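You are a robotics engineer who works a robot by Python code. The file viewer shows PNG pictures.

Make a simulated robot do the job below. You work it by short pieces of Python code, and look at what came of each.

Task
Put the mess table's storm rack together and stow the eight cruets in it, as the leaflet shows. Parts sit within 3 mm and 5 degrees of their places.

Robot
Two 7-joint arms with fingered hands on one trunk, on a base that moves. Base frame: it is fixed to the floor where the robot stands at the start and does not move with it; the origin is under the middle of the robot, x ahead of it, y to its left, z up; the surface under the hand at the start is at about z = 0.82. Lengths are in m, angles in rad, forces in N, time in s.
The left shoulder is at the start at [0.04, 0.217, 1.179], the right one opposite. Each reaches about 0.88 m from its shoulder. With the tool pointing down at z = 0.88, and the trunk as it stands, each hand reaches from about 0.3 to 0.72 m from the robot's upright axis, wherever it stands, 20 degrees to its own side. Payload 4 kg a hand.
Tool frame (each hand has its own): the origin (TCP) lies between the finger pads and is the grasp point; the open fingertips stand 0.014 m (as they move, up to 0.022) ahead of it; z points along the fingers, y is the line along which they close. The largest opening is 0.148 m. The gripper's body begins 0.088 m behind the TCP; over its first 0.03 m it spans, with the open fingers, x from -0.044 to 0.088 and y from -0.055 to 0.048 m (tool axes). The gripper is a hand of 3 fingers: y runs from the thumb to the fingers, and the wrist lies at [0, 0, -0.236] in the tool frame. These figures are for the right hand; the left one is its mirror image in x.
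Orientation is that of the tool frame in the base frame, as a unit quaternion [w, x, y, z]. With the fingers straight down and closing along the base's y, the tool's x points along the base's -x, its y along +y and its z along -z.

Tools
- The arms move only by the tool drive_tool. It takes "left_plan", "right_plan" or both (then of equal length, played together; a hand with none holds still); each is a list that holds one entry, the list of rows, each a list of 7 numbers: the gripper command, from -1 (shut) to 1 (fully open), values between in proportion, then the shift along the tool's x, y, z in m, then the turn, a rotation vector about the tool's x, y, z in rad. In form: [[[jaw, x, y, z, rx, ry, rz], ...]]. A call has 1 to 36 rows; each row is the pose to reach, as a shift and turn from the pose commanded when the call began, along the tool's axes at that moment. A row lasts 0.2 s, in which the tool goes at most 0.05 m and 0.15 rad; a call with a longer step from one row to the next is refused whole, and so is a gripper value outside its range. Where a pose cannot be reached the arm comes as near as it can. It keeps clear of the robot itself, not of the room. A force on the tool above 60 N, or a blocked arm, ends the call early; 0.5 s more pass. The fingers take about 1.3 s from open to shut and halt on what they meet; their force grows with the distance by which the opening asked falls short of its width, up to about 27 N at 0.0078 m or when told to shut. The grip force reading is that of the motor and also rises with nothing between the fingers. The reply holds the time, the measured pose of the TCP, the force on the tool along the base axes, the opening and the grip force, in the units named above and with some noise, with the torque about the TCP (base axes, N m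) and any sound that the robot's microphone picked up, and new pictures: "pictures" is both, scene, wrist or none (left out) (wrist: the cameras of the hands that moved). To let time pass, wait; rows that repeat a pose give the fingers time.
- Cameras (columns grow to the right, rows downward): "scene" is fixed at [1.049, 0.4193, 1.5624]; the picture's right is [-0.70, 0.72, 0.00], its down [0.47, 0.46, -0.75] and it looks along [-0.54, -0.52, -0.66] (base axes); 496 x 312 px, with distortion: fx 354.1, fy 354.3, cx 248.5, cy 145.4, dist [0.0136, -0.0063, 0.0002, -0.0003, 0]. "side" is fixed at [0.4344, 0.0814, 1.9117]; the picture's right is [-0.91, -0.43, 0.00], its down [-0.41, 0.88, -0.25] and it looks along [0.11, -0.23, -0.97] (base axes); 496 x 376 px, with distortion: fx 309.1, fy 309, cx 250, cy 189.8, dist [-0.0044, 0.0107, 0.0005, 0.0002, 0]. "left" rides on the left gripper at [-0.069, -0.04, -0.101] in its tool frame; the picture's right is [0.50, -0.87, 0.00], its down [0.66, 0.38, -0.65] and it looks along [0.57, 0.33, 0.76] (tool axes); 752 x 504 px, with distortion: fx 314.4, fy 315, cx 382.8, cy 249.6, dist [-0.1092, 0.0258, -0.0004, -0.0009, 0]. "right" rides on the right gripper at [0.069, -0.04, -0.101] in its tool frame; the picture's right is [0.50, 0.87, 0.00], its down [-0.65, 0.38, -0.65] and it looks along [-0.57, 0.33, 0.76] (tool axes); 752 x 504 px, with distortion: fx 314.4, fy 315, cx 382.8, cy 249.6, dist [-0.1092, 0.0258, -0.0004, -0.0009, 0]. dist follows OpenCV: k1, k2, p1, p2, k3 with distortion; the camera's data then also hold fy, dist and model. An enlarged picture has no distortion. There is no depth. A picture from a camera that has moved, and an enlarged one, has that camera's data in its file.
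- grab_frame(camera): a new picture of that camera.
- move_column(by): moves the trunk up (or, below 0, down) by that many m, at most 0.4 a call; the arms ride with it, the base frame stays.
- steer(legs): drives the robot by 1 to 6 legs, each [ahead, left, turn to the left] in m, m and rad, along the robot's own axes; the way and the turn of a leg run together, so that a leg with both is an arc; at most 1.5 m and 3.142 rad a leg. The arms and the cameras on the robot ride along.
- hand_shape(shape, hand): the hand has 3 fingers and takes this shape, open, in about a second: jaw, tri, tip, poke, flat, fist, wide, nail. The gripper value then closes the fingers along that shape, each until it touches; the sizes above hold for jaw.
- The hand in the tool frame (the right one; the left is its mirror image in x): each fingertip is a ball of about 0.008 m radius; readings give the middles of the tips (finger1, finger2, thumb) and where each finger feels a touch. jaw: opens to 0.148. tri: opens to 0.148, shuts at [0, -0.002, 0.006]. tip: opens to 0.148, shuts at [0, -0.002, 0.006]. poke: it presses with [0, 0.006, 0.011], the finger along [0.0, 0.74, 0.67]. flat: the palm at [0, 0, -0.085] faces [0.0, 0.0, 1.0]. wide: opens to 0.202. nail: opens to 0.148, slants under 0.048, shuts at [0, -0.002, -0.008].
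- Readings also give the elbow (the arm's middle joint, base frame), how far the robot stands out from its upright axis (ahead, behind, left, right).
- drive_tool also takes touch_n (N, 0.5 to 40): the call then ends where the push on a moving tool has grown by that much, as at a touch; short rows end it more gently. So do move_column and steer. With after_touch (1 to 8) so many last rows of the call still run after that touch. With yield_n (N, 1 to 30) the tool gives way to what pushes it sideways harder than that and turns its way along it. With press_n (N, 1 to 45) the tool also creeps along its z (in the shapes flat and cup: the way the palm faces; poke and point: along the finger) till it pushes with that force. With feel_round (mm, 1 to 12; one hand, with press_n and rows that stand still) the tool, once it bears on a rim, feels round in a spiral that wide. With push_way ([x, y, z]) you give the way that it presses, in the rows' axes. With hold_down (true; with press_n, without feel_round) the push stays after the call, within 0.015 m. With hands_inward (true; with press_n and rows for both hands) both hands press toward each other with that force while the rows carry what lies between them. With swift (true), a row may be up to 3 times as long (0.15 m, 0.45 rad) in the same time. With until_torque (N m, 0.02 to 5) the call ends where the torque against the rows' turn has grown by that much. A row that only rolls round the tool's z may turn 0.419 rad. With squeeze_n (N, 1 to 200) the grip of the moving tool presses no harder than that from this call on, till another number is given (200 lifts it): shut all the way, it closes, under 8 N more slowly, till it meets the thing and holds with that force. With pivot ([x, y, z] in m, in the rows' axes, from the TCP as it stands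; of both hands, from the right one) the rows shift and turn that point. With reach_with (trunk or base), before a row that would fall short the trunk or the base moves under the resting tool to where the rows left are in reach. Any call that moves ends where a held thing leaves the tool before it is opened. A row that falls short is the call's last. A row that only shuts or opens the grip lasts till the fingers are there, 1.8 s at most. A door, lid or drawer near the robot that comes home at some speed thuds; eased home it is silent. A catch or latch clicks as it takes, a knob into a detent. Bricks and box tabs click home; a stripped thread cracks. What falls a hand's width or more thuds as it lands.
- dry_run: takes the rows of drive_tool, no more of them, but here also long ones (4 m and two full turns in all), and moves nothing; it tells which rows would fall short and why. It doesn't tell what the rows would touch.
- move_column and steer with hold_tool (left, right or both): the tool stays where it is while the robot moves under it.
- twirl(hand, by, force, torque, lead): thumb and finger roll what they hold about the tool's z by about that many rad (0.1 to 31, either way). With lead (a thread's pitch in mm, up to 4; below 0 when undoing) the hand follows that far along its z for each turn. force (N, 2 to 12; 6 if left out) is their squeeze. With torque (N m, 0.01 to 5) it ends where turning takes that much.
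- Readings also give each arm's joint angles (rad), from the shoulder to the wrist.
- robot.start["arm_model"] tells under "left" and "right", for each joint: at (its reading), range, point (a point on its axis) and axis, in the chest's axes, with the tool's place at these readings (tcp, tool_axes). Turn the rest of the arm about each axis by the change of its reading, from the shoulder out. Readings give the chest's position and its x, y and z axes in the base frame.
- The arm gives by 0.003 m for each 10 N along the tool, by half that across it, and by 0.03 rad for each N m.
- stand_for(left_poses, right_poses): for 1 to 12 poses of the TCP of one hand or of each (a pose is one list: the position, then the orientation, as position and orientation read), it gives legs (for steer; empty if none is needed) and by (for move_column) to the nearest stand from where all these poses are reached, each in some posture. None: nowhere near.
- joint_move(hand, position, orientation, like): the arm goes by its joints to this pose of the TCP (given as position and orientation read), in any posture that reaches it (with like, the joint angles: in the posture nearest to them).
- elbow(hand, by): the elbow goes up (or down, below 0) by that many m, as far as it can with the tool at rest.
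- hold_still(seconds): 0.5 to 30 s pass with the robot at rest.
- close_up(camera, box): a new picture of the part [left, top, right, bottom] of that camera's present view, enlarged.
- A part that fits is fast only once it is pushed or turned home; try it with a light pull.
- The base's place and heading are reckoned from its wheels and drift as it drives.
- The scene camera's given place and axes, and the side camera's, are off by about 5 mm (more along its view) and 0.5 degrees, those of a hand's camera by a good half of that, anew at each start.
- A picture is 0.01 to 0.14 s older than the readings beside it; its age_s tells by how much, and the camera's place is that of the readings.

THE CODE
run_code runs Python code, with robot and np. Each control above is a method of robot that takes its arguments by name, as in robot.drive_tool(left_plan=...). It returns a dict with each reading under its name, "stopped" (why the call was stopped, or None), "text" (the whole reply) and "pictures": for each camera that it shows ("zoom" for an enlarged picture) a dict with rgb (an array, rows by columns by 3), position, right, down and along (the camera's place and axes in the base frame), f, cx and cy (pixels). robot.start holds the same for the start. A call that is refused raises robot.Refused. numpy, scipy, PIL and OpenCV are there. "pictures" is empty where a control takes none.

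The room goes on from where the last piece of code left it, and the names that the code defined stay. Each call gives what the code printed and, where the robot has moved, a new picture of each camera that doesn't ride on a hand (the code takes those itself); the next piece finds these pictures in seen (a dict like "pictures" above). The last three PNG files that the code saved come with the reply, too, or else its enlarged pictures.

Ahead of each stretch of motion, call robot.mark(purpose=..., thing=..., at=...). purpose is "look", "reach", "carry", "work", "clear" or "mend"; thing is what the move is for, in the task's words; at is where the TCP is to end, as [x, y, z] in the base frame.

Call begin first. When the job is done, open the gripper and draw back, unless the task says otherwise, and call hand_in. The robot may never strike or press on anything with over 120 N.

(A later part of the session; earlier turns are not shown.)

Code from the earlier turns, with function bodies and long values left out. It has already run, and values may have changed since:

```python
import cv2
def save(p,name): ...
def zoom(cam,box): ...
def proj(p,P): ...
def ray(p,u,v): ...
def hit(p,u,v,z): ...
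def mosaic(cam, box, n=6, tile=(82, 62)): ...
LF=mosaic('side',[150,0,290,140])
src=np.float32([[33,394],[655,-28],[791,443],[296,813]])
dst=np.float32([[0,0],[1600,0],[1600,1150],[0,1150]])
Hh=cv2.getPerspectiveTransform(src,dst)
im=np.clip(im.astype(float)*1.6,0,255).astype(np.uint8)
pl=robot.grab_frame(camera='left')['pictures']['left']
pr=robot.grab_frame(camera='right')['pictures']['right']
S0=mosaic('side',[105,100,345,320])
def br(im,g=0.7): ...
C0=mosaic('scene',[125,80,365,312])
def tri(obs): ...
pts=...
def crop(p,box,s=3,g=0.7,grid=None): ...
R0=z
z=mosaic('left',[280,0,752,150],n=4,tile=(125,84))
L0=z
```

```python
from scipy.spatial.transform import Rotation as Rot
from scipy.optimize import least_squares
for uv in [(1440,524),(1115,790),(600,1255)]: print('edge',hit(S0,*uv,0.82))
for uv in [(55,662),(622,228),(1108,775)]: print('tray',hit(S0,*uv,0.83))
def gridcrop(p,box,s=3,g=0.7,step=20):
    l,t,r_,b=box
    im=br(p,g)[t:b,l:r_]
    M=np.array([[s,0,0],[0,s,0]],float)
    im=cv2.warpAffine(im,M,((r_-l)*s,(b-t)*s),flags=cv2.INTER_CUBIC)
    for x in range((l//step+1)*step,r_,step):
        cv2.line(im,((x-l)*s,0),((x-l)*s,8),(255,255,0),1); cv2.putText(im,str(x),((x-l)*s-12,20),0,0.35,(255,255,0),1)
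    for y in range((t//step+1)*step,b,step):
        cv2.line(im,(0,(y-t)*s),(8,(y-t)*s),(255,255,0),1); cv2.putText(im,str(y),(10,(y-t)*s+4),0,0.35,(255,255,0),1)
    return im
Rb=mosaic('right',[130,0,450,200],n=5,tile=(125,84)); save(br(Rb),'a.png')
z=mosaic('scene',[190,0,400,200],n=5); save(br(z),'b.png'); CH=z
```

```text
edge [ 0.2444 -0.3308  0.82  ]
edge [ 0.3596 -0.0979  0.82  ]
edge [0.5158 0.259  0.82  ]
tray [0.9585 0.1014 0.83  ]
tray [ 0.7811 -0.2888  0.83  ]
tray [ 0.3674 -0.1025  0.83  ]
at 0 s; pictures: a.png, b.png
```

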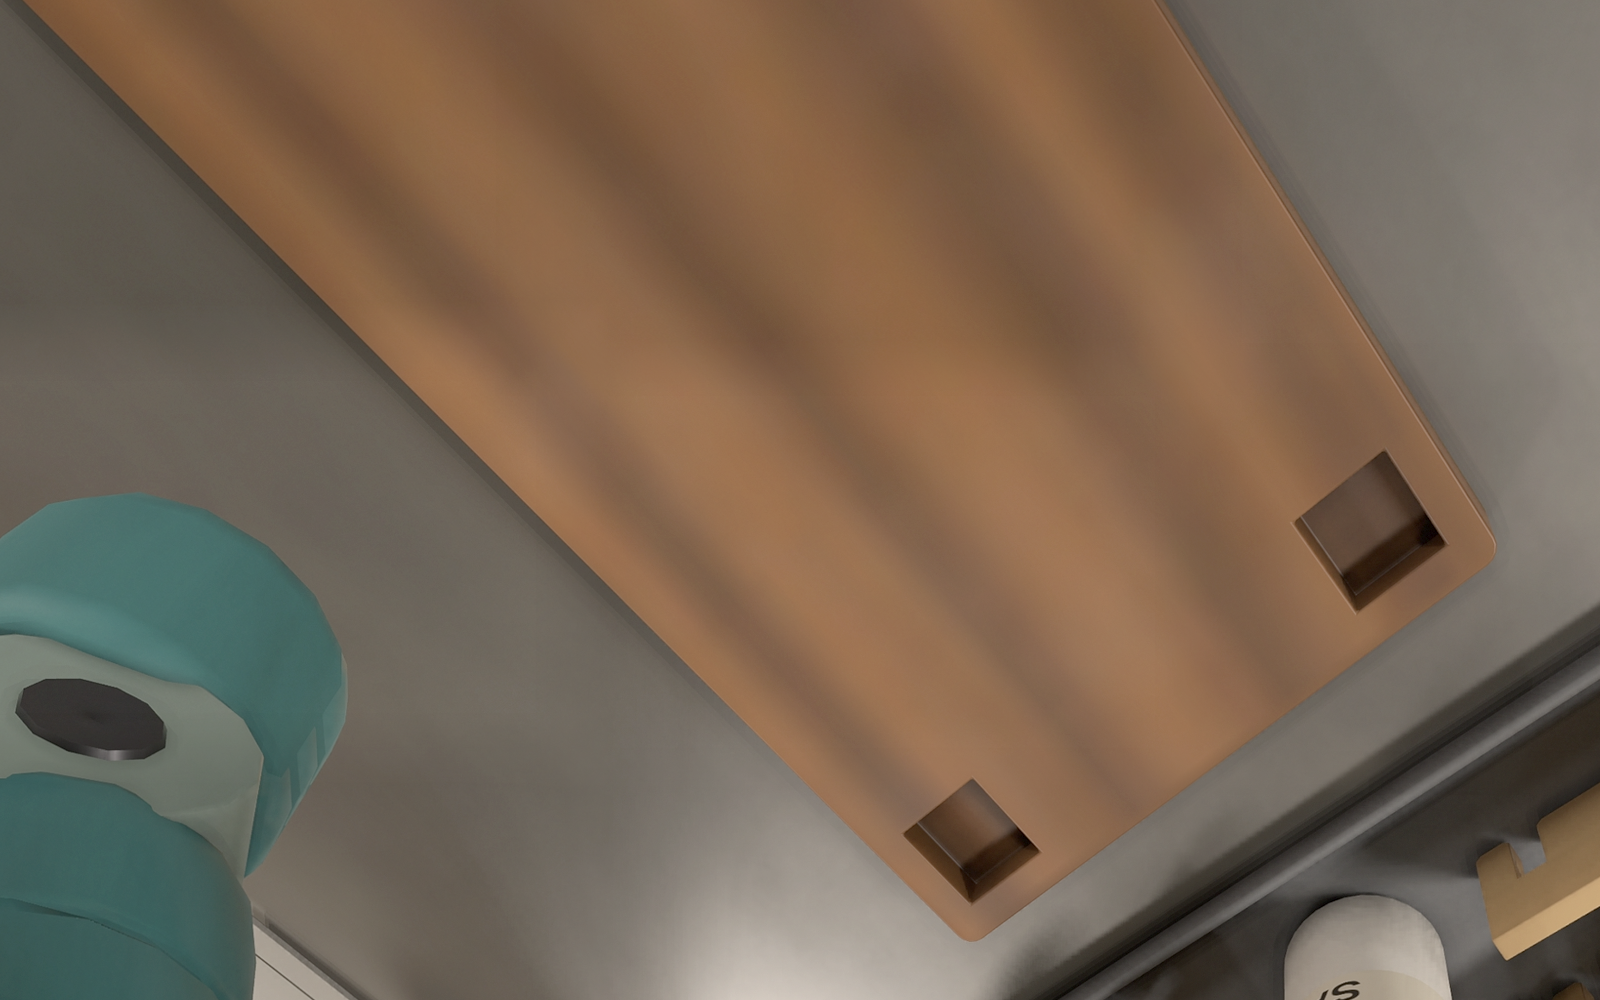

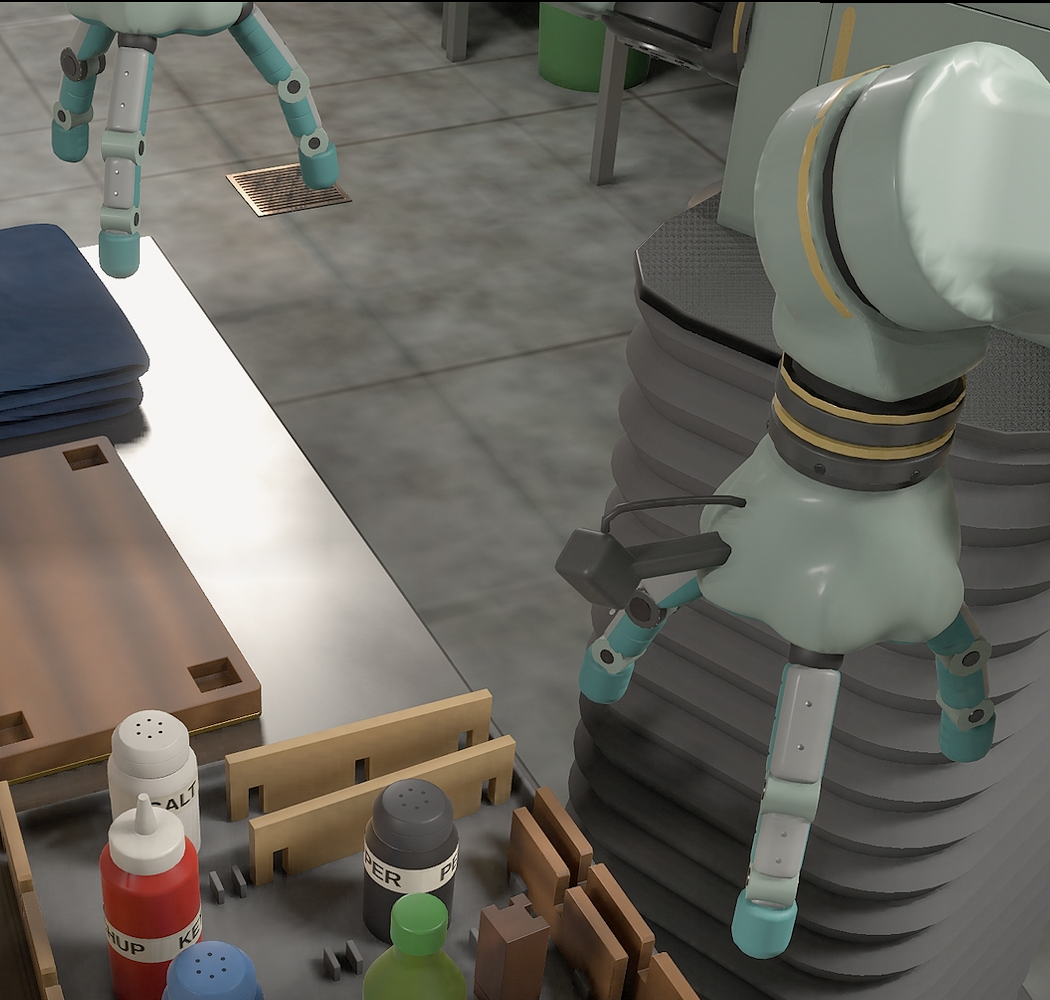

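```python
pts={'A1':dict(S0=(886,323),C0=(365,386),R0=(163,388)),'A2':dict(S0=(914,352),C0=(417,373),R0=(218,343)),'A3':dict(S0=(882,381),C0=(430,405),R0=(272,399)),'A4':dict(S0=(853,351),C0=(377,419),R0=(218,442)),
'B1':dict(S0=(1037,482),C0=(614,320),R0=(475,137)),'B2':dict(S0=(1068,512),C0=(665,309),R0=(548,80)),'B3':dict(S0=(1035,542),C0=(680,337),R0=(597,154)),'B4':dict(S0=(1005,511),C0=(629,351),R0=(526,209)),
'C1':dict(S0=(1356,201),C0=(464,60)),'C2':dict(S0=(1386,228),C0=(507,52)),'C3':dict(S0=(1356,256),C0=(520,74)),'C4':dict(S0=(1325,228),C0=(476,84)),
'salt':dict(S0=(810,506),C0=(569,393),R0=(544,632)),'pepper':dict(S0=(798,781),C0=(886,477),R0=(985,676)),'sugar':dict(S0=(536,675),C0=(644,678),R0=(724,933)),'chilli':dict(S0=(190,773),C0=(590,1117),R0=(746,1169)),
'oil':dict(S0=(565,843),C0=(893,617),R0=(1003,990)),'brown':dict(S0=(178,531),C0=(237,940)),'ketch':dict(S0=(625,556),C0=(562,475),R0=(629,937)),'must':dict(S0=(421,381),C0=(208,608),R0=(344,1099)),
'D1fa':dict(S0=(878,576),C0=(661,427),R0=(634,472)),'D1fb':dict(S0=(868,585),C0=(665,433),R0=(646,488)),
'D1na':dict(S0=(1072,798),C0=(977,347),R0=(1132,178),L0=(1735,410)),'D1nb':dict(S0=(1062,808),C0=(981,353),R0=(1139,198),L0=(1702,414)),
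'D2fa':dict(S0=(799,630),C0=(689,504),R0=(697,586)),'D2fb':dict(S0=(789,639),C0=(694,511),R0=(709,600)),
'D2na':dict(S0=(1008,841),C0=(1003,401),R0=(1155,303),L0=(1561,404)),'D2nb':dict(S0=(998,851),C0=(1008,408),R0=(1160,321),L0=(1527,409)),
'D3fa':dict(S0=(451,825),C0=(779,903)),'D3fb':dict(S0=(439,833),C0=(785,912),R0=(847,949)),
'D3na':dict(S0=(630,1068),C0=(1170,790),R0=(1214,801),L0=(554,319)),'D3nb':dict(S0=(618,1077),C0=(1176,799),R0=(1217,813),L0=(521,321)),
'E1ra':dict(S0=(900,871),C0=(1005,492),L0=(1346,308)),'E1rb':dict(S0=(908,882),C0=(1020,488),L0=(1337,345)),
'E1la':dict(S0=(735,1014),C0=(1128,673),L0=(818,363)),'E1lb':dict(S0=(744,1025),C0=(1143,668),L0=(815,397)),
'E2ra':dict(S0=(694,1053),C0=(1165,727),L0=(682,375)),'E2rb':dict(S0=(702,1063),C0=(1180,722),L0=(682,409)),
'E2la':dict(C0=(1318,956),L0=(187,427)),'E2lb':dict(C0=(1336,950),L0=(191,459)),
'L2ra':dict(S0=(936,886),C0=(1033,467)),'L2rb':dict(S0=(945,897),C0=(1047,464)),
'L2la':dict(S0=(576,1201),C0=(1329,886),L0=(300,496)),'L2lb':dict(S0=(585,1212),C0=(1345,881),L0=(305,528)),
'P4a':dict(S0=(725,881),C0=(967,613),L0=(1099,38)),'P4b':dict(S0=(693,913),C0=(993,647),L0=(961,69)),'P4c':dict(S0=(725,947),C0=(1049,627),L0=(950,220)),
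'L1ra':dict(S0=(676,337),C0=(269,522),R0=(219,711)),'L1rb':dict(S0=(683,347),C0=(284,519),R0=(234,701)),
'L1la':dict(S0=(331,605),C0=(405,1003)),'L1lb':dict(S0=(340,616),C0=(424,999),R0=(570,1017)),
'SPra':dict(S0=(768,385),C0=(383,459),R0=(295,602)),'SPrb':dict(S0=(775,396),C0=(398,456),R0=(312,592)),
'SPla':dict(S0=(332,686),C0=(519,992)),'SPlb':dict(S0=(341,697),C0=(537,988),R0=(662,1017)),
}
def adj(p,d):
    # d: 3 shift (base), 3 rotvec (base)
    R=Rot.from_rotvec(d[3:6]).as_matrix(); q=dict(p)
    q['position']=p['position']+d[:3]
    for k in('right','down','along'): q[k]=R@p[k]
    return q
views=dict(S0=S0,C0=C0,R0=R0,L0=L0); vn=list(views); names=list(pts)
X0=np.array([tri([(views[v],*uv) for v,uv in pts[n].items()])[0] for n in names])
sig={'S0':(0.005,0.009),'C0':(0.005,0.009),'R0':(0.003,0.005),'L0':(0.003,0.005)}
def res(x,det=False):
    cams={v:adj(views[v],x[6*i:6*i+6]) for i,v in enumerate(vn)}; X=x[24:].reshape(-1,3); r=[]; D={}
    for j,n in enumerate(names):
        for v,uv in pts[n].items():
            e=proj(cams[v],X[j])[0]-uv; r+=list(e/1.2); D[n,v]=e
    for i,v in enumerate(vn): r+=list(x[6*i:6*i+3]/sig[v][0])+list(x[6*i+3:6*i+6]/sig[v][1])
    ix={n:j for j,n in enumerate(names)}
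    for grp in (['A1','A2','A3','A4','B1','B2','B3','B4','C1','C2','C3','C4'],['salt','pepper','sugar','chilli'],[n for n in names if n[0]=='D']):
        zz=X[[ix[n] for n in grp],2]; r+=list((zz-zz.mean())/0.0004)
    return D if det else np.array(r)
s=least_squares(res,np.r_[np.zeros(24),X0.ravel()],loss='soft_l1',x_scale=0.001)
print(s.x[:24].reshape(4,6)); X=s.x[24:].reshape(-1,3); PX=dict(zip(names,X)); D=res(s.x,True)
for n in names: print(n,PX[n],' '.join(f"{v}:{np.linalg.norm(D[n,v]):.1f}" for v in pts[n]))
cam0={v:s.x[6*i:6*i+6] for i,v in enumerate(vn)}
```

```text
[[ 0.0016  0.001   0.0016  0.002   0.0002 -0.0016]
 [-0.0033  0.001   0.0021 -0.0019 -0.0042  0.006 ]
 [ 0.0003  0.0004  0.0001 -0.0043  0.0041 -0.0002]
 [ 0.0001 -0.0012 -0.0016  0.0036 -0.0018 -0.0023]]
A1 [ 0.6028 -0.2932  0.8455] S0:1.3 C0:0.5 R0:0.9
A2 [ 0.5782 -0.283   0.8454] S0:1.7 C0:2.2 R0:0.2
A3 [ 0.5881 -0.2583  0.8453] S0:0.9 C0:0.5 R0:0.5
A4 [ 0.6131 -0.2684  0.8453] S0:0.9 C0:1.5 R0:0.8
B1 [ 0.4773 -0.2407  0.8453] S0:0.8 C0:0.3 R0:0.3
B2 [ 0.4525 -0.23    0.8453] S0:1.9 C0:3.3 R0:0.2
B3 [ 0.4627 -0.2056  0.8454] S0:1.3 C0:0.3 R0:0.4
B4 [ 0.4878 -0.2158  0.8453] S0:0.7 C0:2.8 R0:0.4
C1 [ 0.371  -0.4919  0.8454] S0:0.8 C0:1.1
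C2 [ 0.3468 -0.4816  0.8454] S0:1.5 C0:1.7
C3 [ 0.357  -0.4566  0.8454] S0:0.9 C0:0.9
C4 [ 0.3821 -0.4668  0.8453] S0:1.0 C0:1.0
salt [ 0.5835 -0.152   0.9162] S0:0.7 C0:0.3 R0:0.2
pepper [ 0.5232 -0.0106  0.9163] S0:1.7 C0:0.1 R0:0.8
sugar [ 0.6773 -0.0028  0.9161] S0:0.9 C0:0.8 R0:0.5
chilli [0.8209 0.1235 0.916 ] S0:1.1 C0:0.3 R0:1.8
oil [0.6134 0.0714 0.9589] S0:0.4 C0:0.3 R0:0.6
brown [0.8754 0.0127 0.9603] S0:0.1 C0:0.1
ketch [ 0.6533 -0.0742  0.9645] S0:1.7 C0:1.0 R0:0.6
must [ 0.7972 -0.1155  0.9641] S0:0.6 C0:0.6 R0:0.3
D1fa [ 0.537  -0.1418  0.8715] S0:0.5 C0:1.2 R0:1.0
D1fb [ 0.5399 -0.135   0.8719] S0:1.2 C0:2.2 R0:0.4
D1na [ 0.3845 -0.0719  0.8715] S0:0.5 C0:2.4 R0:0.3 L0:0.6
D1nb [ 0.3874 -0.0653  0.8715] S0:1.3 C0:1.4 R0:0.7 L0:0.5
D2fa [ 0.5643 -0.094   0.8715] S0:0.5 C0:0.8 R0:0.9
D2fb [ 0.567  -0.0871  0.8719] S0:0.9 C0:2.1 R0:0.3
D2na [ 0.407  -0.0358  0.8718] S0:1.3 C0:1.4 R0:0.8 L0:1.1
D2nb [ 0.4099 -0.0291  0.8717] S0:2.5 C0:1.6 R0:1.2 L0:0.7
D3fa [0.693  0.0885 0.8715] S0:1.7 C0:1.0
D3fb [0.6956 0.0941 0.872 ] S0:2.3 C0:2.2 R0:0.1
D3na [0.5428 0.1627 0.8716] S0:0.6 C0:3.1 R0:0.5 L0:0.9
D3nb [0.5463 0.1691 0.8721] S0:0.5 C0:1.8 R0:1.3 L0:0.2
E1ra [0.4543 0.0055 0.8701] S0:0.7 C0:0.8 L0:0.5
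E1rb [0.4478 0.0087 0.8717] S0:0.5 C0:2.0 L0:0.8
E1la [0.5032 0.1131 0.8698] S0:0.9 C0:0.8 L0:0.7
E1lb [0.4963 0.1161 0.8698] S0:0.7 C0:0.9 L0:0.7
E2ra [0.5157 0.1415 0.8677] S0:1.5 C0:1.1 L0:0.9
E2rb [0.5087 0.1444 0.8678] S0:0.9 C0:0.4 L0:0.4
E2la [0.5655 0.2499 0.8688] C0:1.4 L0:0.6
E2lb [0.5591 0.2533 0.8695] C0:0.9 L0:0.5
L2ra [0.433  0.0044 0.871 ] S0:0.2 C0:0.2
L2rb [0.4261 0.0075 0.8704] S0:0.1 C0:0.1
L2la [0.5381 0.2351 0.8707] S0:0.8 C0:2.0 L0:1.7
L2lb [0.5309 0.2383 0.8703] S0:0.1 C0:0.8 L0:0.5
P4a [0.5383 0.051  0.8882] S0:1.6 C0:1.8 L0:0.9
P4b [0.5468 0.075  0.8894] S0:1.1 C0:5.2 L0:1.2
P4c [0.5231 0.0837 0.8907] S0:1.0 C0:1.3 L0:0.8
L1ra [ 0.7081 -0.2232  0.8716] S0:0.6 C0:0.3 R0:0.2
L1rb [ 0.7015 -0.22    0.8707] S0:0.4 C0:1.5 R0:0.8
L1la [0.8175 0.0102 0.8552] S0:8.5 C0:1.0
L1lb [0.8143 0.0164 0.8618] S0:14.1 C0:5.1 R0:4.2
SPra [ 0.645  -0.2195  0.8713] S0:0.1 C0:0.2 R0:0.2
SPrb [ 0.6383 -0.2159  0.8708] S0:1.0 C0:0.9 R0:0.3
SPla [0.7903 0.0477 0.8732] S0:0.8 C0:0.4
SPlb [0.7837 0.0503 0.8713] S0:2.2 C0:0.8 R0:0.1
at 0 s; pictures: none, as the robot has not moved
```

```python
lib=r'''
import numpy as np, cv2
from scipy.spatial.transform import Rotation as Rot
from scipy.optimize import least_squares
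from scipy.ndimage import map_coordinates
def T_(x,y,z,yaw=0,rx=0,ry=0):
    T=np.eye(4); T[:3,:3]=(Rot.from_euler('z',yaw)*Rot.from_rotvec([rx,ry,0])).as_matrix(); T[:3,3]=[x,y,z]; return T
def ap(T,P): return np.asarray(P,float)@T[:3,:3].T+T[:3,3]
def prism(poly,ax,lo,hi):
    # poly 2d, extruded along axis ax (1: poly is x,z ; 2: poly is x,y)
    def P(q,w): return [q[0],w,q[1]] if ax==1 else [q[0],q[1],w]
    E=[]; n=len(poly)
    for i in range(n):
        a,b=poly[i],poly[(i+1)%n]
        E+=[(P(a,lo),P(b,lo)),(P(a,hi),P(b,hi)),(P(a,lo),P(a,hi))]
    return E
def board(L,H,t,top,bot,nw,dt,db,ch=0.0):
    poly=[(-L/2,0)]
    for c in bot: poly+=[(c-nw/2,0),(c-nw/2,db),(c+nw/2,db),(c+nw/2,0)]
    poly+=[(L/2,0),(L/2,H)]
    for c in top[::-1]: poly+=[(c+nw/2,H),(c+nw/2,H-dt),(c-nw/2,H-dt),(c-nw/2,H)]
    poly+=[(-L/2,H)]
    xs=sorted([(c,1) for c in top]+[(c,0) for c in bot]); B=[]; x=-L/2
    for c,k in xs:
        B.append(([x,-t/2,0],[c-nw/2,t/2,H])); B.append(([c-nw/2,-t/2,0 if k else db],[c+nw/2,t/2,H-dt if k else H])); x=c+nw/2
    B.append(([x,-t/2,0],[L/2,t/2,H]))
    return prism(poly,1,-t/2,t/2),B
def geom(kind,G):
    p=G['p']; q=G['q']
    if kind=='long': return board(G['Ll'],G['H'],G['t'],[-p,0,p],[],G['nw'],G['dt'],0)
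    if kind=='end': return board(G['Le'],G['H'],G['t'],[0],[],G['nw'],G['dt'],0)
    if kind=='spine': return board(G['Ls'],G['H'],G['t'],[-p,0,p],[-2*p,2*p],G['nw'],G['dt'],G['db'])
    if kind=='div': return board(G['Ld'],G['H'],G['t'],[],[-q,0,q],G['nw'],0,G['db'])
    if kind=='post':
        w=G['w']/2; g=G['gw']/2; d=G['gd']; h=G['hp']; f=G['hf']
        poly=[(-w,-w),(w,-w),(w,-g),(w-d,-g),(w-d,g),(w,g),(w,w),(g,w),(g,w-d),(-g,w-d),(-g,w),(-w,w)]
        E=[e for e in prism(poly,2,f,h) if not(e[0][2]==f and e[1][2]==f)]
        sq=[(-w,-w),(w,-w),(w,w),(-w,w)]
        E+=[e for e in prism(sq,2,0,f) if not(e[0][2]==f and e[1][2]==f)]
        E+=[([w,-g,f],[w,g,f]),([-g,w,f],[g,w,f])]
        B=[([-w,-w,0],[w,w,f]),([-w,-w,f],[w-d,w-d,h]),([w-d,-w,f],[w,-g,h]),([w-d,g,f],[w,w,h]),([-w,w-d,f],[-g,w,h]),([g,w-d,f],[w,w,h])]
        return E,B
    if kind=='base':  # origin on the top face
        L=G['Lb']/2; W=G['Wb']/2; s=G['s']/2; r=0.006; E=[]; hd=G['hd']
        for sg in(-1,1):
            E+=[([-L+r,sg*W,0],[L-r,sg*W,0]),([sg*L,-W+r,0],[sg*L,W-r,0])]
        for sx in(-1,1):
            for sy in(-1,1):
                cx,cy=sx*2*p,sy*q; sq=[(cx-s,cy-s),(cx+s,cy-s),(cx+s,cy+s),(cx-s,cy+s)]
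                E+=[([*sq[i],0],[*sq[(i+1)%4],0]) for i in range(4)]
        return E,[([-L,-W,-0.022],[L,W,-0.0005])]
def projp(p,P):
    P=np.atleast_2d(np.asarray(P,float))-p['position']; a=P@p['along']
    return np.stack([p['cx']+p['f']*(P@p['right'])/a,p['cy']+p['f']*(P@p['down'])/a],-1)
def occluded(c,P,objs,G,caps=(),eps=0.0004):
    occ=np.zeros(len(P),bool)
    for o in objs:
        if o['kind']=='cruet': continue
        Ti=np.linalg.inv(o['T']); c_=ap(Ti,c); d=ap(Ti,P)-c_; d[np.abs(d)<1e-12]=1e-12
        for lo,hi in geom(o['kind'],G)[1]:
            t0=(np.array(lo)+eps*0.3-c_)/d; t1=(np.array(hi)-eps*0.3-c_)/d
            a=np.minimum(t0,t1).max(1); b=np.maximum(t0,t1).min(1)
            occ|=(a<b)&(a>0)&(a<1-eps/np.linalg.norm(d,axis=1))
    sph=[]
    for o in objs:
        if o['kind']=='cruet':
            for z,r in o['sph']: sph.append((ap(o['T'],[0,0,z]),r))
    for a,b,r in caps:
        n=int(np.linalg.norm(np.array(a)-b)/(r*0.6))+2
        sph+=[(x,r) for x in np.linspace(a,b,n)]
    d=P-c; L=np.linalg.norm(d,axis=1); u=d/L[:,None]
    for x,r in sph:
        t=np.clip(u@(x-c),0,L); occ|=np.linalg.norm(c+u*t[:,None]-x,axis=1)<r
    return occ
def samples(o,G,ds=0.003,m=0.0012):
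    E=np.array(geom(o['kind'],G)[0],float); I=[];S=[]
    for i,(a,b) in enumerate(E):
        L=np.linalg.norm(b-a)
        if L<2.5*m: continue
        n=max(1,int((L-2*m)/ds)); 
        for k in range(n): I.append(i); S.append((m+(k+0.5)*(L-2*m)/n)/L)
    return np.array(I),np.array(S)
def spts(o,G,I,S,T=None):
    E=np.array(geom(o['kind'],G)[0],float); T=o['T'] if T is None else T
    d=E[I,1]-E[I,0]; P=E[I,0]+d*S[:,None]
    return ap(T,P),(d/np.linalg.norm(d,axis=1)[:,None])@T[:3,:3].T
def prep(p):
    if '_im' not in p: p['_im']=cv2.GaussianBlur(255*(p['rgb']/255.).astype(np.float32)**0.6,(0,0),1.0)
    return p['_im']
def find(p,P,D,rad,thr=1.0):
    im=prep(p); H,W=im.shape[:2]
    uv=projp(p,P); t=projp(p,P+D*1e-4)-uv; tl=np.linalg.norm(t,axis=1); t/=tl[:,None]; n=np.stack([-t[:,1],t[:,0]],1)
    dist=(P-p['position'])@p['along']; pxm=p['f']/dist
    K=int(min(60,np.ceil(np.median(rad*pxm))+2)); s=np.arange(-K,K+1)*1.0
    prof=0
    for a in(-3,-1.5,0,1.5,3):
        Q=uv[:,None,:]+n[:,None,:]*s[None,:,None]+t[:,None,:]*a
        prof=prof+np.stack([map_coordinates(im[...,c],[Q[...,1],Q[...,0]],order=1,mode='nearest') for c in range(3)],-1)/5
    g=np.linalg.norm(np.gradient(prof,axis=1),axis=2)
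    w=np.exp(-0.5*(s[None,:]/(np.maximum(rad*pxm,2)[:,None]*0.8))**2)
    pk=np.zeros_like(g,bool); pk[:,1:-1]=(g[:,1:-1]>=g[:,2:])&(g[:,1:-1]>g[:,:-2])
    j=np.argmax(np.sqrt(g)*w*pk,1); j=np.clip(j,1,2*K-1); i=np.arange(len(P))
    a,b,c=g[i,j-1],g[i,j],g[i,j+1]; off=s[j]+np.clip(0.5*(a-c)/np.minimum(a-2*b+c,-1e-6),-0.5,0.5)
    ok=(b>thr)&pk[i,j]&(uv[:,0]>K+3)&(uv[:,0]<W-K-3)&(uv[:,1]>K+3)&(uv[:,1]<H-K-3)&(dist>0.02)&(tl>0.25*1e-4*pxm)
    return uv+n*off[:,None],n,ok,pxm,b
def adj(p,d):
    R=Rot.from_rotvec(d[3:6]).as_matrix(); prep(p); q=dict(p); q['position']=p['position']+d[:3]
    for k in('right','down','along'): q[k]=R@p[k]
    return q
def dT(T,d):
    U=T.copy(); U[:3,:3]=Rot.from_rotvec(d[3:6]).as_matrix()@T[:3,:3]; U[:3,3]=T[:3,3]+d[:3]; return U
def overlay(p,objs,G,only=None,g=0.7,ds=0.0012,col=(0,255,0)):
    im=(255*(p['rgb']/255.)**g).astype(np.uint8).copy()
    for o in (only or objs):
        if o['kind']=='cruet': continue
        I,S=samples(o,G,ds,0.0002); P,_=spts(o,G,I,S)
        v=~occluded(p['position'],P,objs,G,p.get('caps',()))&((P-p['position'])@p['along']>0.02)
        for u in projp(p,P[v]):
            if 0<=u[0]<im.shape[1]-1 and 0<=u[1]<im.shape[0]-1: cv2.circle(im,(int(round(u[0]*8)),int(round(u[1]*8))),5,col,-1,cv2.LINE_AA,3)
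    return im
def efit(views,free,objs,G,rads,dof={},gfree=(),camsig={},ds=0.003,verbose=True,thr=1.0,use=None):
    # views: dict name->pic (replaced by adjusted ones); free: objects; dof: name->6 sigmas (0: fixed)
    dflt=[0.01,0.01,0.003,0,0,0.2]; use=use or free
    tot={}
    for rad in rads:
        M=[]
        for o in use:
            I,S=samples(o,G,ds); P,D=spts(o,G,I,S)
            for vn,p in views.items():
                uv=projp(p,P); H,W=p['rgb'].shape[:2]
                v=(uv[:,0]>0)&(uv[:,0]<W)&(uv[:,1]>0)&(uv[:,1]<H)&((P-p['position'])@p['along']>0.02)
                if v.sum()<3: continue
                v[v]=~occluded(p['position'],P[v],objs,G,p.get('caps',()))
                if v.sum()<3: continue
                q,n,ok,pxm,b=find(p,P[v],D[v],rad,thr)
                if ok.sum()<3: continue
                sg=np.hypot(0.7,0.00025*pxm[ok])/np.clip(b[ok]/4,0.3,1)**0.5
                M.append((o,vn,I[v][ok],S[v][ok],q[ok],n[ok],sg,pxm[ok]))
        par=[]
        for o in free: par+=[('o',o['name'],k,s) for k,s in enumerate(dof.get(o['name'],dflt)) if s>0]
        for vn in camsig: par+=[('c',vn,k,s) for k,s in enumerate(camsig[vn]) if s>0]
        par+=[('g',k,0,0.003) for k in gfree]
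        sig=np.array([a[3] for a in par]); prev=np.array([tot.get(a[:3],0.) for a in par])
        def unpack(x):
            do={o['name']:np.zeros(6) for o in use}; dc={vn:np.zeros(6) for vn in views}; G2=dict(G)
            for (t,nm,k,s),v in zip(par,x):
                if t=='o': do[nm][k]=v
                elif t=='c': dc[nm][k]=v
                else: G2[nm]+=v
            return do,dc,G2
        def rs(x,keys=None):
            do,dc,G2=unpack(x); V={vn:(adj(p,dc[vn]) if vn in camsig else p) for vn,p in views.items()}; r=[]
            for m in M:
                o,vn,I,S,q,n,sg,_=m
                if keys and not((keys[0]=='o' and o['name']==keys[1]) or (keys[0]=='c' and vn==keys[1]) or keys[0]=='g'): r.append(None); continue
                P,_=spts(o,G2,I,S,dT(o['T'],do[o['name']])); r.append(((projp(V[vn],P)-q)*n).sum(1)/sg)
            return r
        x=np.zeros(len(par)); r0=rs(x); r=np.concatenate(r0); J=np.zeros((len(r),len(par)))
        for k in range(len(par)):
            e=np.zeros(len(par)); e[k]=1e-5
            J[:,k]=np.concatenate([np.zeros(len(b)) if a is None else (a-b)/1e-5 for a,b in zip(rs(e,par[k]),r0)])
        c=max(1.0,rad/0.0012)
        for it in range(12):
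            e=r+J@x; w=1/(1+(e/c)**2)*0.25
            A=(J*w[:,None]).T@J+np.diag(1/sig**2); x=np.linalg.solve(A,-(J*w[:,None]).T@r-prev/sig**2)
        do,dc,G2=unpack(x); G.update(G2)
        for a,v in zip(par,x): tot[a[:3]]=tot.get(a[:3],0.)+v
        for o in free: o['T']=dT(o['T'],do[o['name']])
        for vn in camsig: views[vn]=adj(views[vn],dc[vn])
    sd=np.sqrt(np.diag(np.linalg.inv(A)))
    if verbose:
        rr=rs(np.zeros(len(par)))
        print(' | '.join(f"{m[0]['name']}/{m[1]} n{len(a)} {np.median(np.abs(a*m[6]/m[7]))*1000:.2f}" for m,a in zip(M,rr)))
    return {a[:3]:(tot[a[:3]],s) for a,s in zip(par,sd)}
def pose6(T):
    yaw=np.arctan2(T[1,0],T[0,0]); r=Rot.from_matrix(Rot.from_euler('z',-yaw).as_matrix()@T[:3,:3]).as_rotvec()
    return np.r_[T[:3,3],np.degrees([yaw,r[0],r[1]])]
'''
open('lib.py','w').write(lib); exec(lib)
G=dict(p=0.0682,q=0.068,H=0.042,t=0.008,nw=0.010,dt=0.021,db=0.021,Ll=0.254,Le=0.118,Ls=0.303,Ld=0.167,w=0.025,gw=0.010,gd=0.006,hp=0.06,hf=0.012,Lb=0.322,Wb=0.186,s=0.027,hd=0.012)
ZT=0.8295
V={v:adj(views[v],cam0[v]) for v in views}
def mid(*n): return np.mean([PX[k] for k in n],0)
def mk(name,kind,a,b,z=ZT):
    c=(a+b)/2; d=b-a; return dict(name=name,kind=kind,T=T_(c[0],c[1],z,np.arctan2(d[1],d[0])))
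O={}
A_,B_,C_=mid('A1','A2','A3','A4'),mid('B1','B2','B3','B4'),mid('C1','C2','C3','C4')
d=C_-B_; c=(A_+C_)/2
O['base']=dict(name='base',kind='base',T=T_(c[0],c[1],0.8453,np.arctan2(d[1],d[0])))
for k in('D1','D2','D3'): O[k]=mk(k,'div',mid(k+'fa',k+'fb'),mid(k+'na',k+'nb'))
for k in('E1','E2'): O[k]=mk(k,'end',mid(k+'la',k+'lb'),mid(k+'ra',k+'rb'))
O['L2']=mk('L2','long',mid('L2la','L2lb'),mid('L2ra','L2rb'))
O['L1']=mk('L1','long',hit(V['C0'],414,1001,0.8715),mid('L1ra','L1rb'))
O['SP']=mk('SP','spine',mid('SPla','SPlb'),mid('SPra','SPrb'))
def mkpost(name,outer,xa,v):  # outer corner, corner along local x
    a=hit(V[v],*outer,0.8895); b=hit(V[v],*xa,0.8895); d=b-a; yaw=np.arctan2(d[1],d[0]); c=a+Rot.from_euler('z',yaw).apply([0.0125,0.0125,0])
    return dict(name=name,kind='post',T=T_(c[0],c[1],ZT,yaw))
O['P4']=mkpost('P4',(693,913),(725,947),'S0')
O['P1']=mkpost('P1',(606,296),(637,329),'S0')
O['P2']=mkpost('P2',(338,817),(301,846),'S0')
O['P3']=mkpost('P3',(417,937),(381,897),'S0')
for k in 'salt pepper sugar chilli oil brown ketch must'.split():
    tall=PX[k][2]>0.93
    O[k]=dict(name=k,kind='cruet',T=T_(PX[k][0],PX[k][1],ZT),sph=[(z,0.0265) for z in np.arange(0.005,0.095 if tall else 0.07,0.008)]+([(0.105,0.021),(0.12,0.016)] if tall else [(0.078,0.023)]))
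objs=list(O.values())
save(overlay(V['S0'],objs,G),'a.png'); save(overlay(V['C0'],objs,G),'b.png')
```

```text
at 0 s; pictures: a.png, b.png
```

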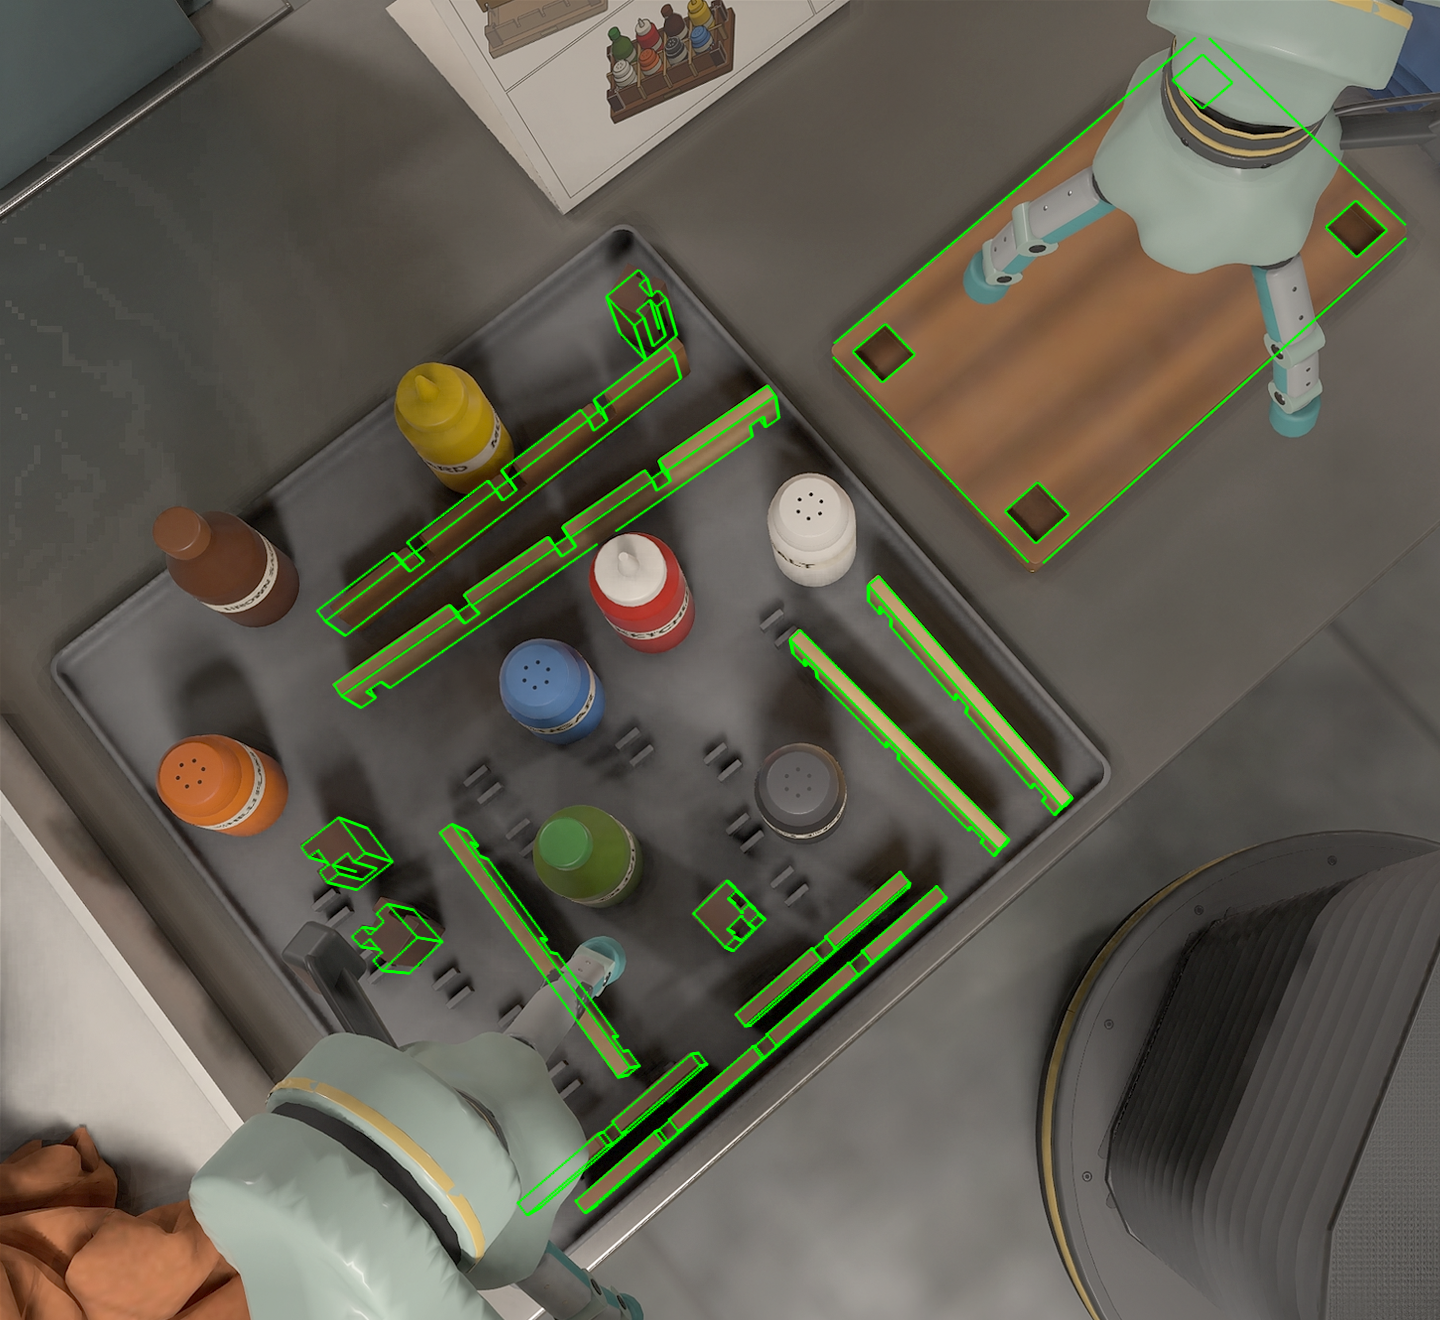

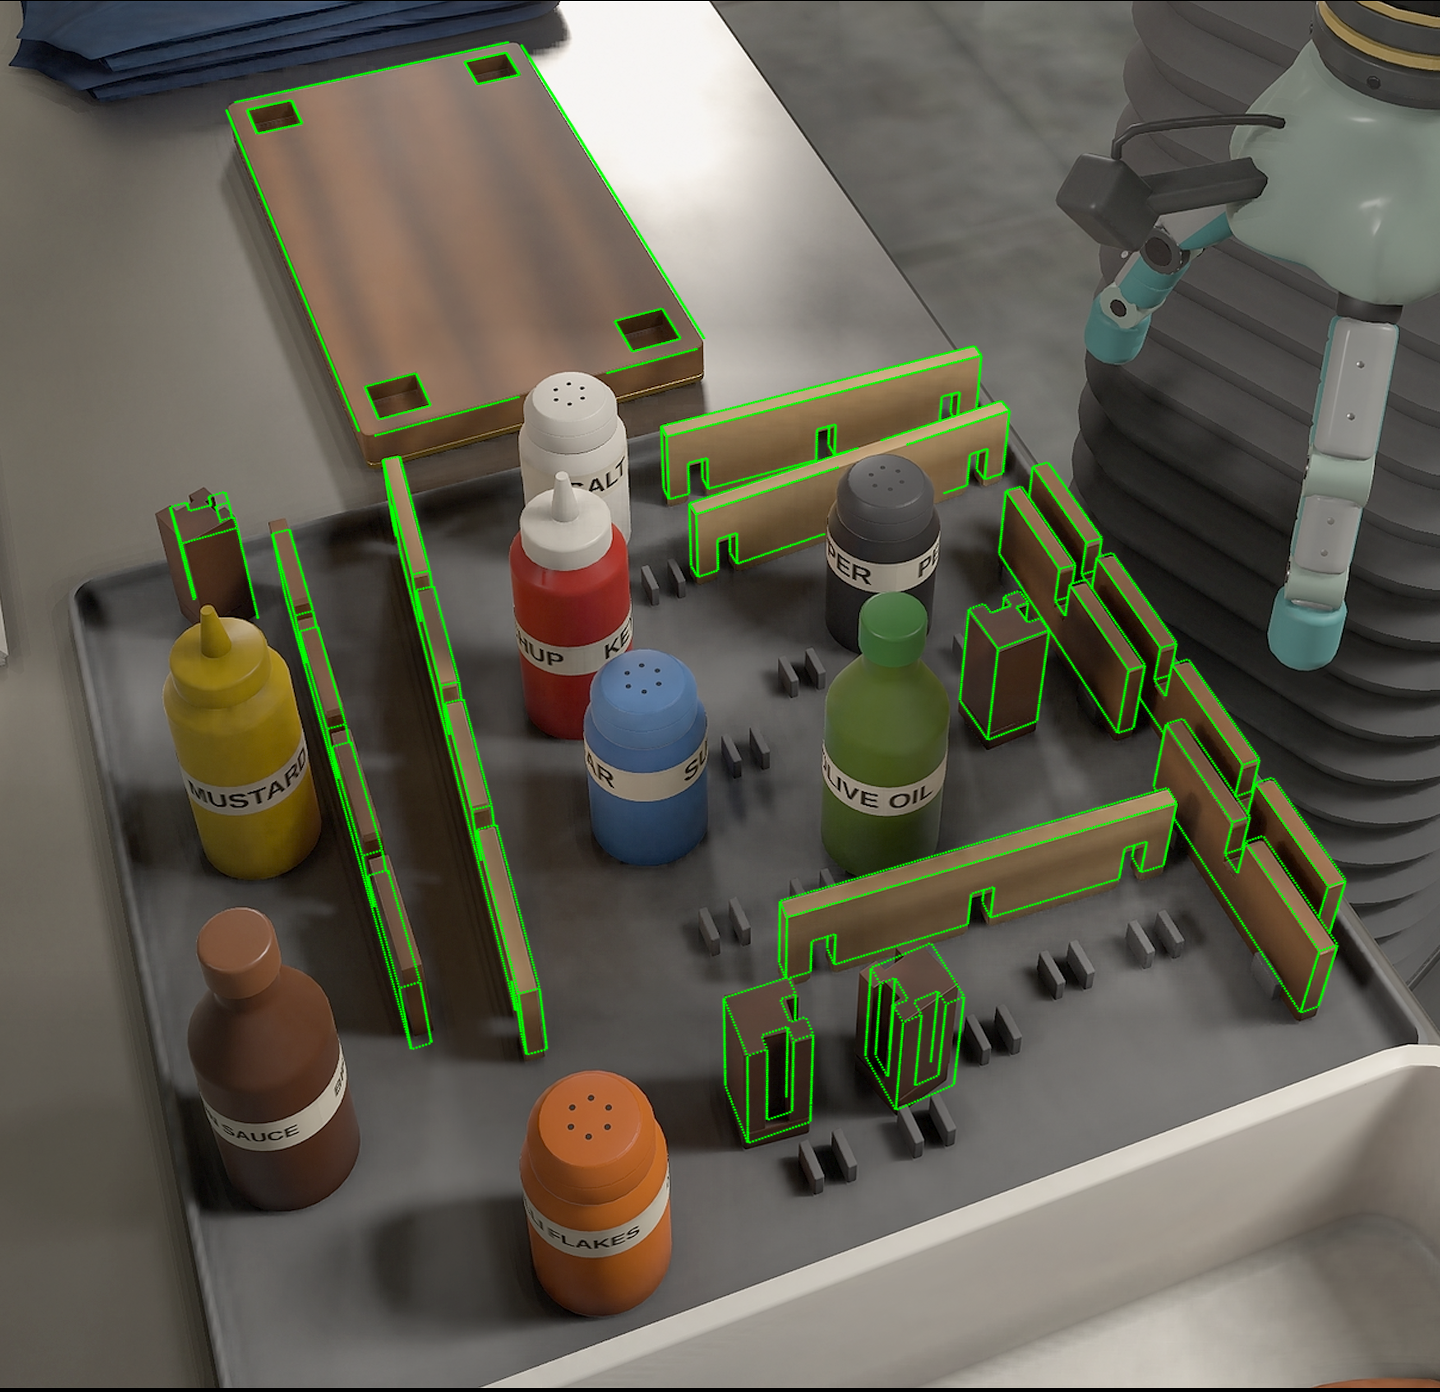

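```python
def Tpose(r,h):
    q=r[h+'_orientation']; T=np.eye(4); T[:3,:3]=Rot.from_quat([q[1],q[2],q[3],q[0]]).as_matrix(); T[:3,3]=r[h+'_position']; return T
def handcaps(r,h,own=False):
    T=Tpose(r,h); C=[]; m=1 if h=='right' else -1
    for tip in np.array(r[h+'_fingertips']):
        d=tip[:2]/max(np.linalg.norm(tip[:2]),1e-6); rr=np.linalg.norm(tip[:2])
        b=np.r_[d*0.04,-0.09]; k=np.r_[d*(0.045+0.33*rr),-0.04]
        C+=[(ap(T,b),ap(T,k),0.017),(ap(T,k),ap(T,tip),0.015)]
    if not own:
        C+=[(ap(T,[0,0,-0.115]),ap(T,[0,0,-0.13]),0.058),(ap(T,[0,0,-0.15]),ap(T,[0,0,-0.27]),0.062),(ap(T,[m*0.03,-0.02,-0.12]),ap(T,[m*0.075,-0.043,-0.11]),0.022),(ap(T,[0,0,-0.236]),np.array(r[h+'_elbow']),0.065)]
    return C
st=robot.start
for v in('S0','C0'): V[v]['caps']=handcaps(st,'left')+handcaps(st,'right')
V['R0']['caps']=handcaps(st,'right',True); V['L0']['caps']=handcaps(st,'left',True)
V['Rb']=adj(Rb,cam0['R0']); Rb_=V.pop('Rb')
O['L1']['T']=mk('L1','long',hit(V['C0'],414,969,0.8715),mid('L1ra','L1rb'))['T']
O['P1']['T']=mkpost('P1',(183,542),(236,519),'C0')['T']
O['P3']['T']=mkpost('P3',(958,987),(912,938),'C0')['T']
G.update(H=0.045,hp=0.063,dt=0.0225,db=0.0225)
for o in objs:
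    if o['kind']!='base': o['T'][2,3]=0.8265
free=[o for o in objs if o['kind']!='cruet']
cs={v:[0.001]*3+[0.002]*3 for v in V}
out=efit(V,free,objs,G,[0.003,0.002,0.0015,0.001],gfree=list(k for k in G if k!='hd'),camsig=cs,dof={o['name']:[0.01,0.01,0.001,0,0,0.2] for o in free})
print({k:round(v*1000,1) for k,v in G.items()})
for o in free: print(o['name'],pose6(o['T']))
save(overlay(V['R0'],objs,G),'a.png'); save(overlay(V['C0'],objs,G),'b.png'); save(overlay(V['L0'],objs,G),'c.png')
```

```text
base/S0 n286 0.05 | base/C0 n429 0.03 | base/R0 n165 0.04 | D1/S0 n157 0.05 | D1/C0 n213 0.05 | D1/R0 n227 0.06 | D1/L0 n83 0.05 | D2/S0 n157 0.04 | D2/C0 n213 0.07 | D2/R0 n205 0.07 | D2/L0 n92 0.05 | D3/S0 n112 0.07 | D3/C0 n247 0.07 | D3/R0 n93 0.11 | D3/L0 n52 0.05 | E1/S0 n117 0.07 | E1/C0 n166 0.09 | E1/R0 n79 0.17 | E1/L0 n154 0.10 | E2/S0 n61 0.06 | E2/C0 n169 0.10 | E2/L0 n173 0.13 | L2/S0 n229 0.25 | L2/C0 n239 0.05 | L2/L0 n203 0.06 | L1/S0 n335 0.09 | L1/C0 n332 0.08 | L1/R0 n337 0.10 | SP/S0 n411 0.07 | SP/C0 n403 0.06 | SP/R0 n354 0.08 | P4/S0 n44 0.14 | P4/C0 n101 0.12 | P4/R0 n142 0.13 | P4/L0 n109 0.09 | P1/S0 n139 0.11 | P1/C0 n82 0.08 | P1/R0 n184 0.07 | P2/S0 n154 0.10 | P2/C0 n152 0.10 | P2/R0 n128 0.15 | P3/S0 n65 0.09 | P3/C0 n150 0.09 | P3/R0 n69 0.09
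{'p': np.float64(67.9), 'q': np.float64(67.9), 'H': np.float64(47.2), 't': np.float64(7.8), 'nw': np.float64(9.3), 'dt': np.float64(23.9), 'db': np.float64(24.2), 'Ll': np.float64(254.2), 'Le': np.float64(118.4), 'Ls': np.float64(303.0), 'Ld': np.float64(167.4), 'w': np.float64(25.7), 'gw': np.float64(9.1), 'gd': np.float64(5.0), 'hp': np.float64(65.2), 'hf': np.float64(13.3), 'Lb': np.float64(319.3), 'Wb': np.float64(183.2), 's': np.float64(27.3), 'hd': 12.0}
base [   0.4802   -0.3744    0.8474 -112.8184    0.        0.    ]
D1 [  0.4625  -0.104    0.8262 155.5217   0.       0.    ]
D2 [  0.4874  -0.0618   0.8263 159.9777   0.       0.    ]
D3 [  0.6196   0.1285   0.8261 153.5466   0.       0.    ]
E1 [   0.476     0.0607    0.8263 -114.4767    0.        0.    ]
E2 [   0.5383    0.1972    0.8264 -114.4351    0.        0.    ]
L2 [   0.4822    0.1211    0.8263 -114.4565    0.        0.    ]
L1 [   0.7575   -0.1062    0.8258 -114.6003    0.        0.    ]
SP [   0.7147   -0.0844    0.826  -118.6362    0.        0.    ]
P4 [  0.5311   0.0673   0.8263 160.525    0.       0.    ]
P1 [  0.7375  -0.2339   0.826  177.1182   0.       0.    ]
P2 [ 0.7393  0.1273  0.8262 60.5841  0.      0.    ]
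P3 [  0.6921   0.1529   0.8263 -97.5452   0.       0.    ]
at 0 s; pictures: a.png, b.png, c.png
```

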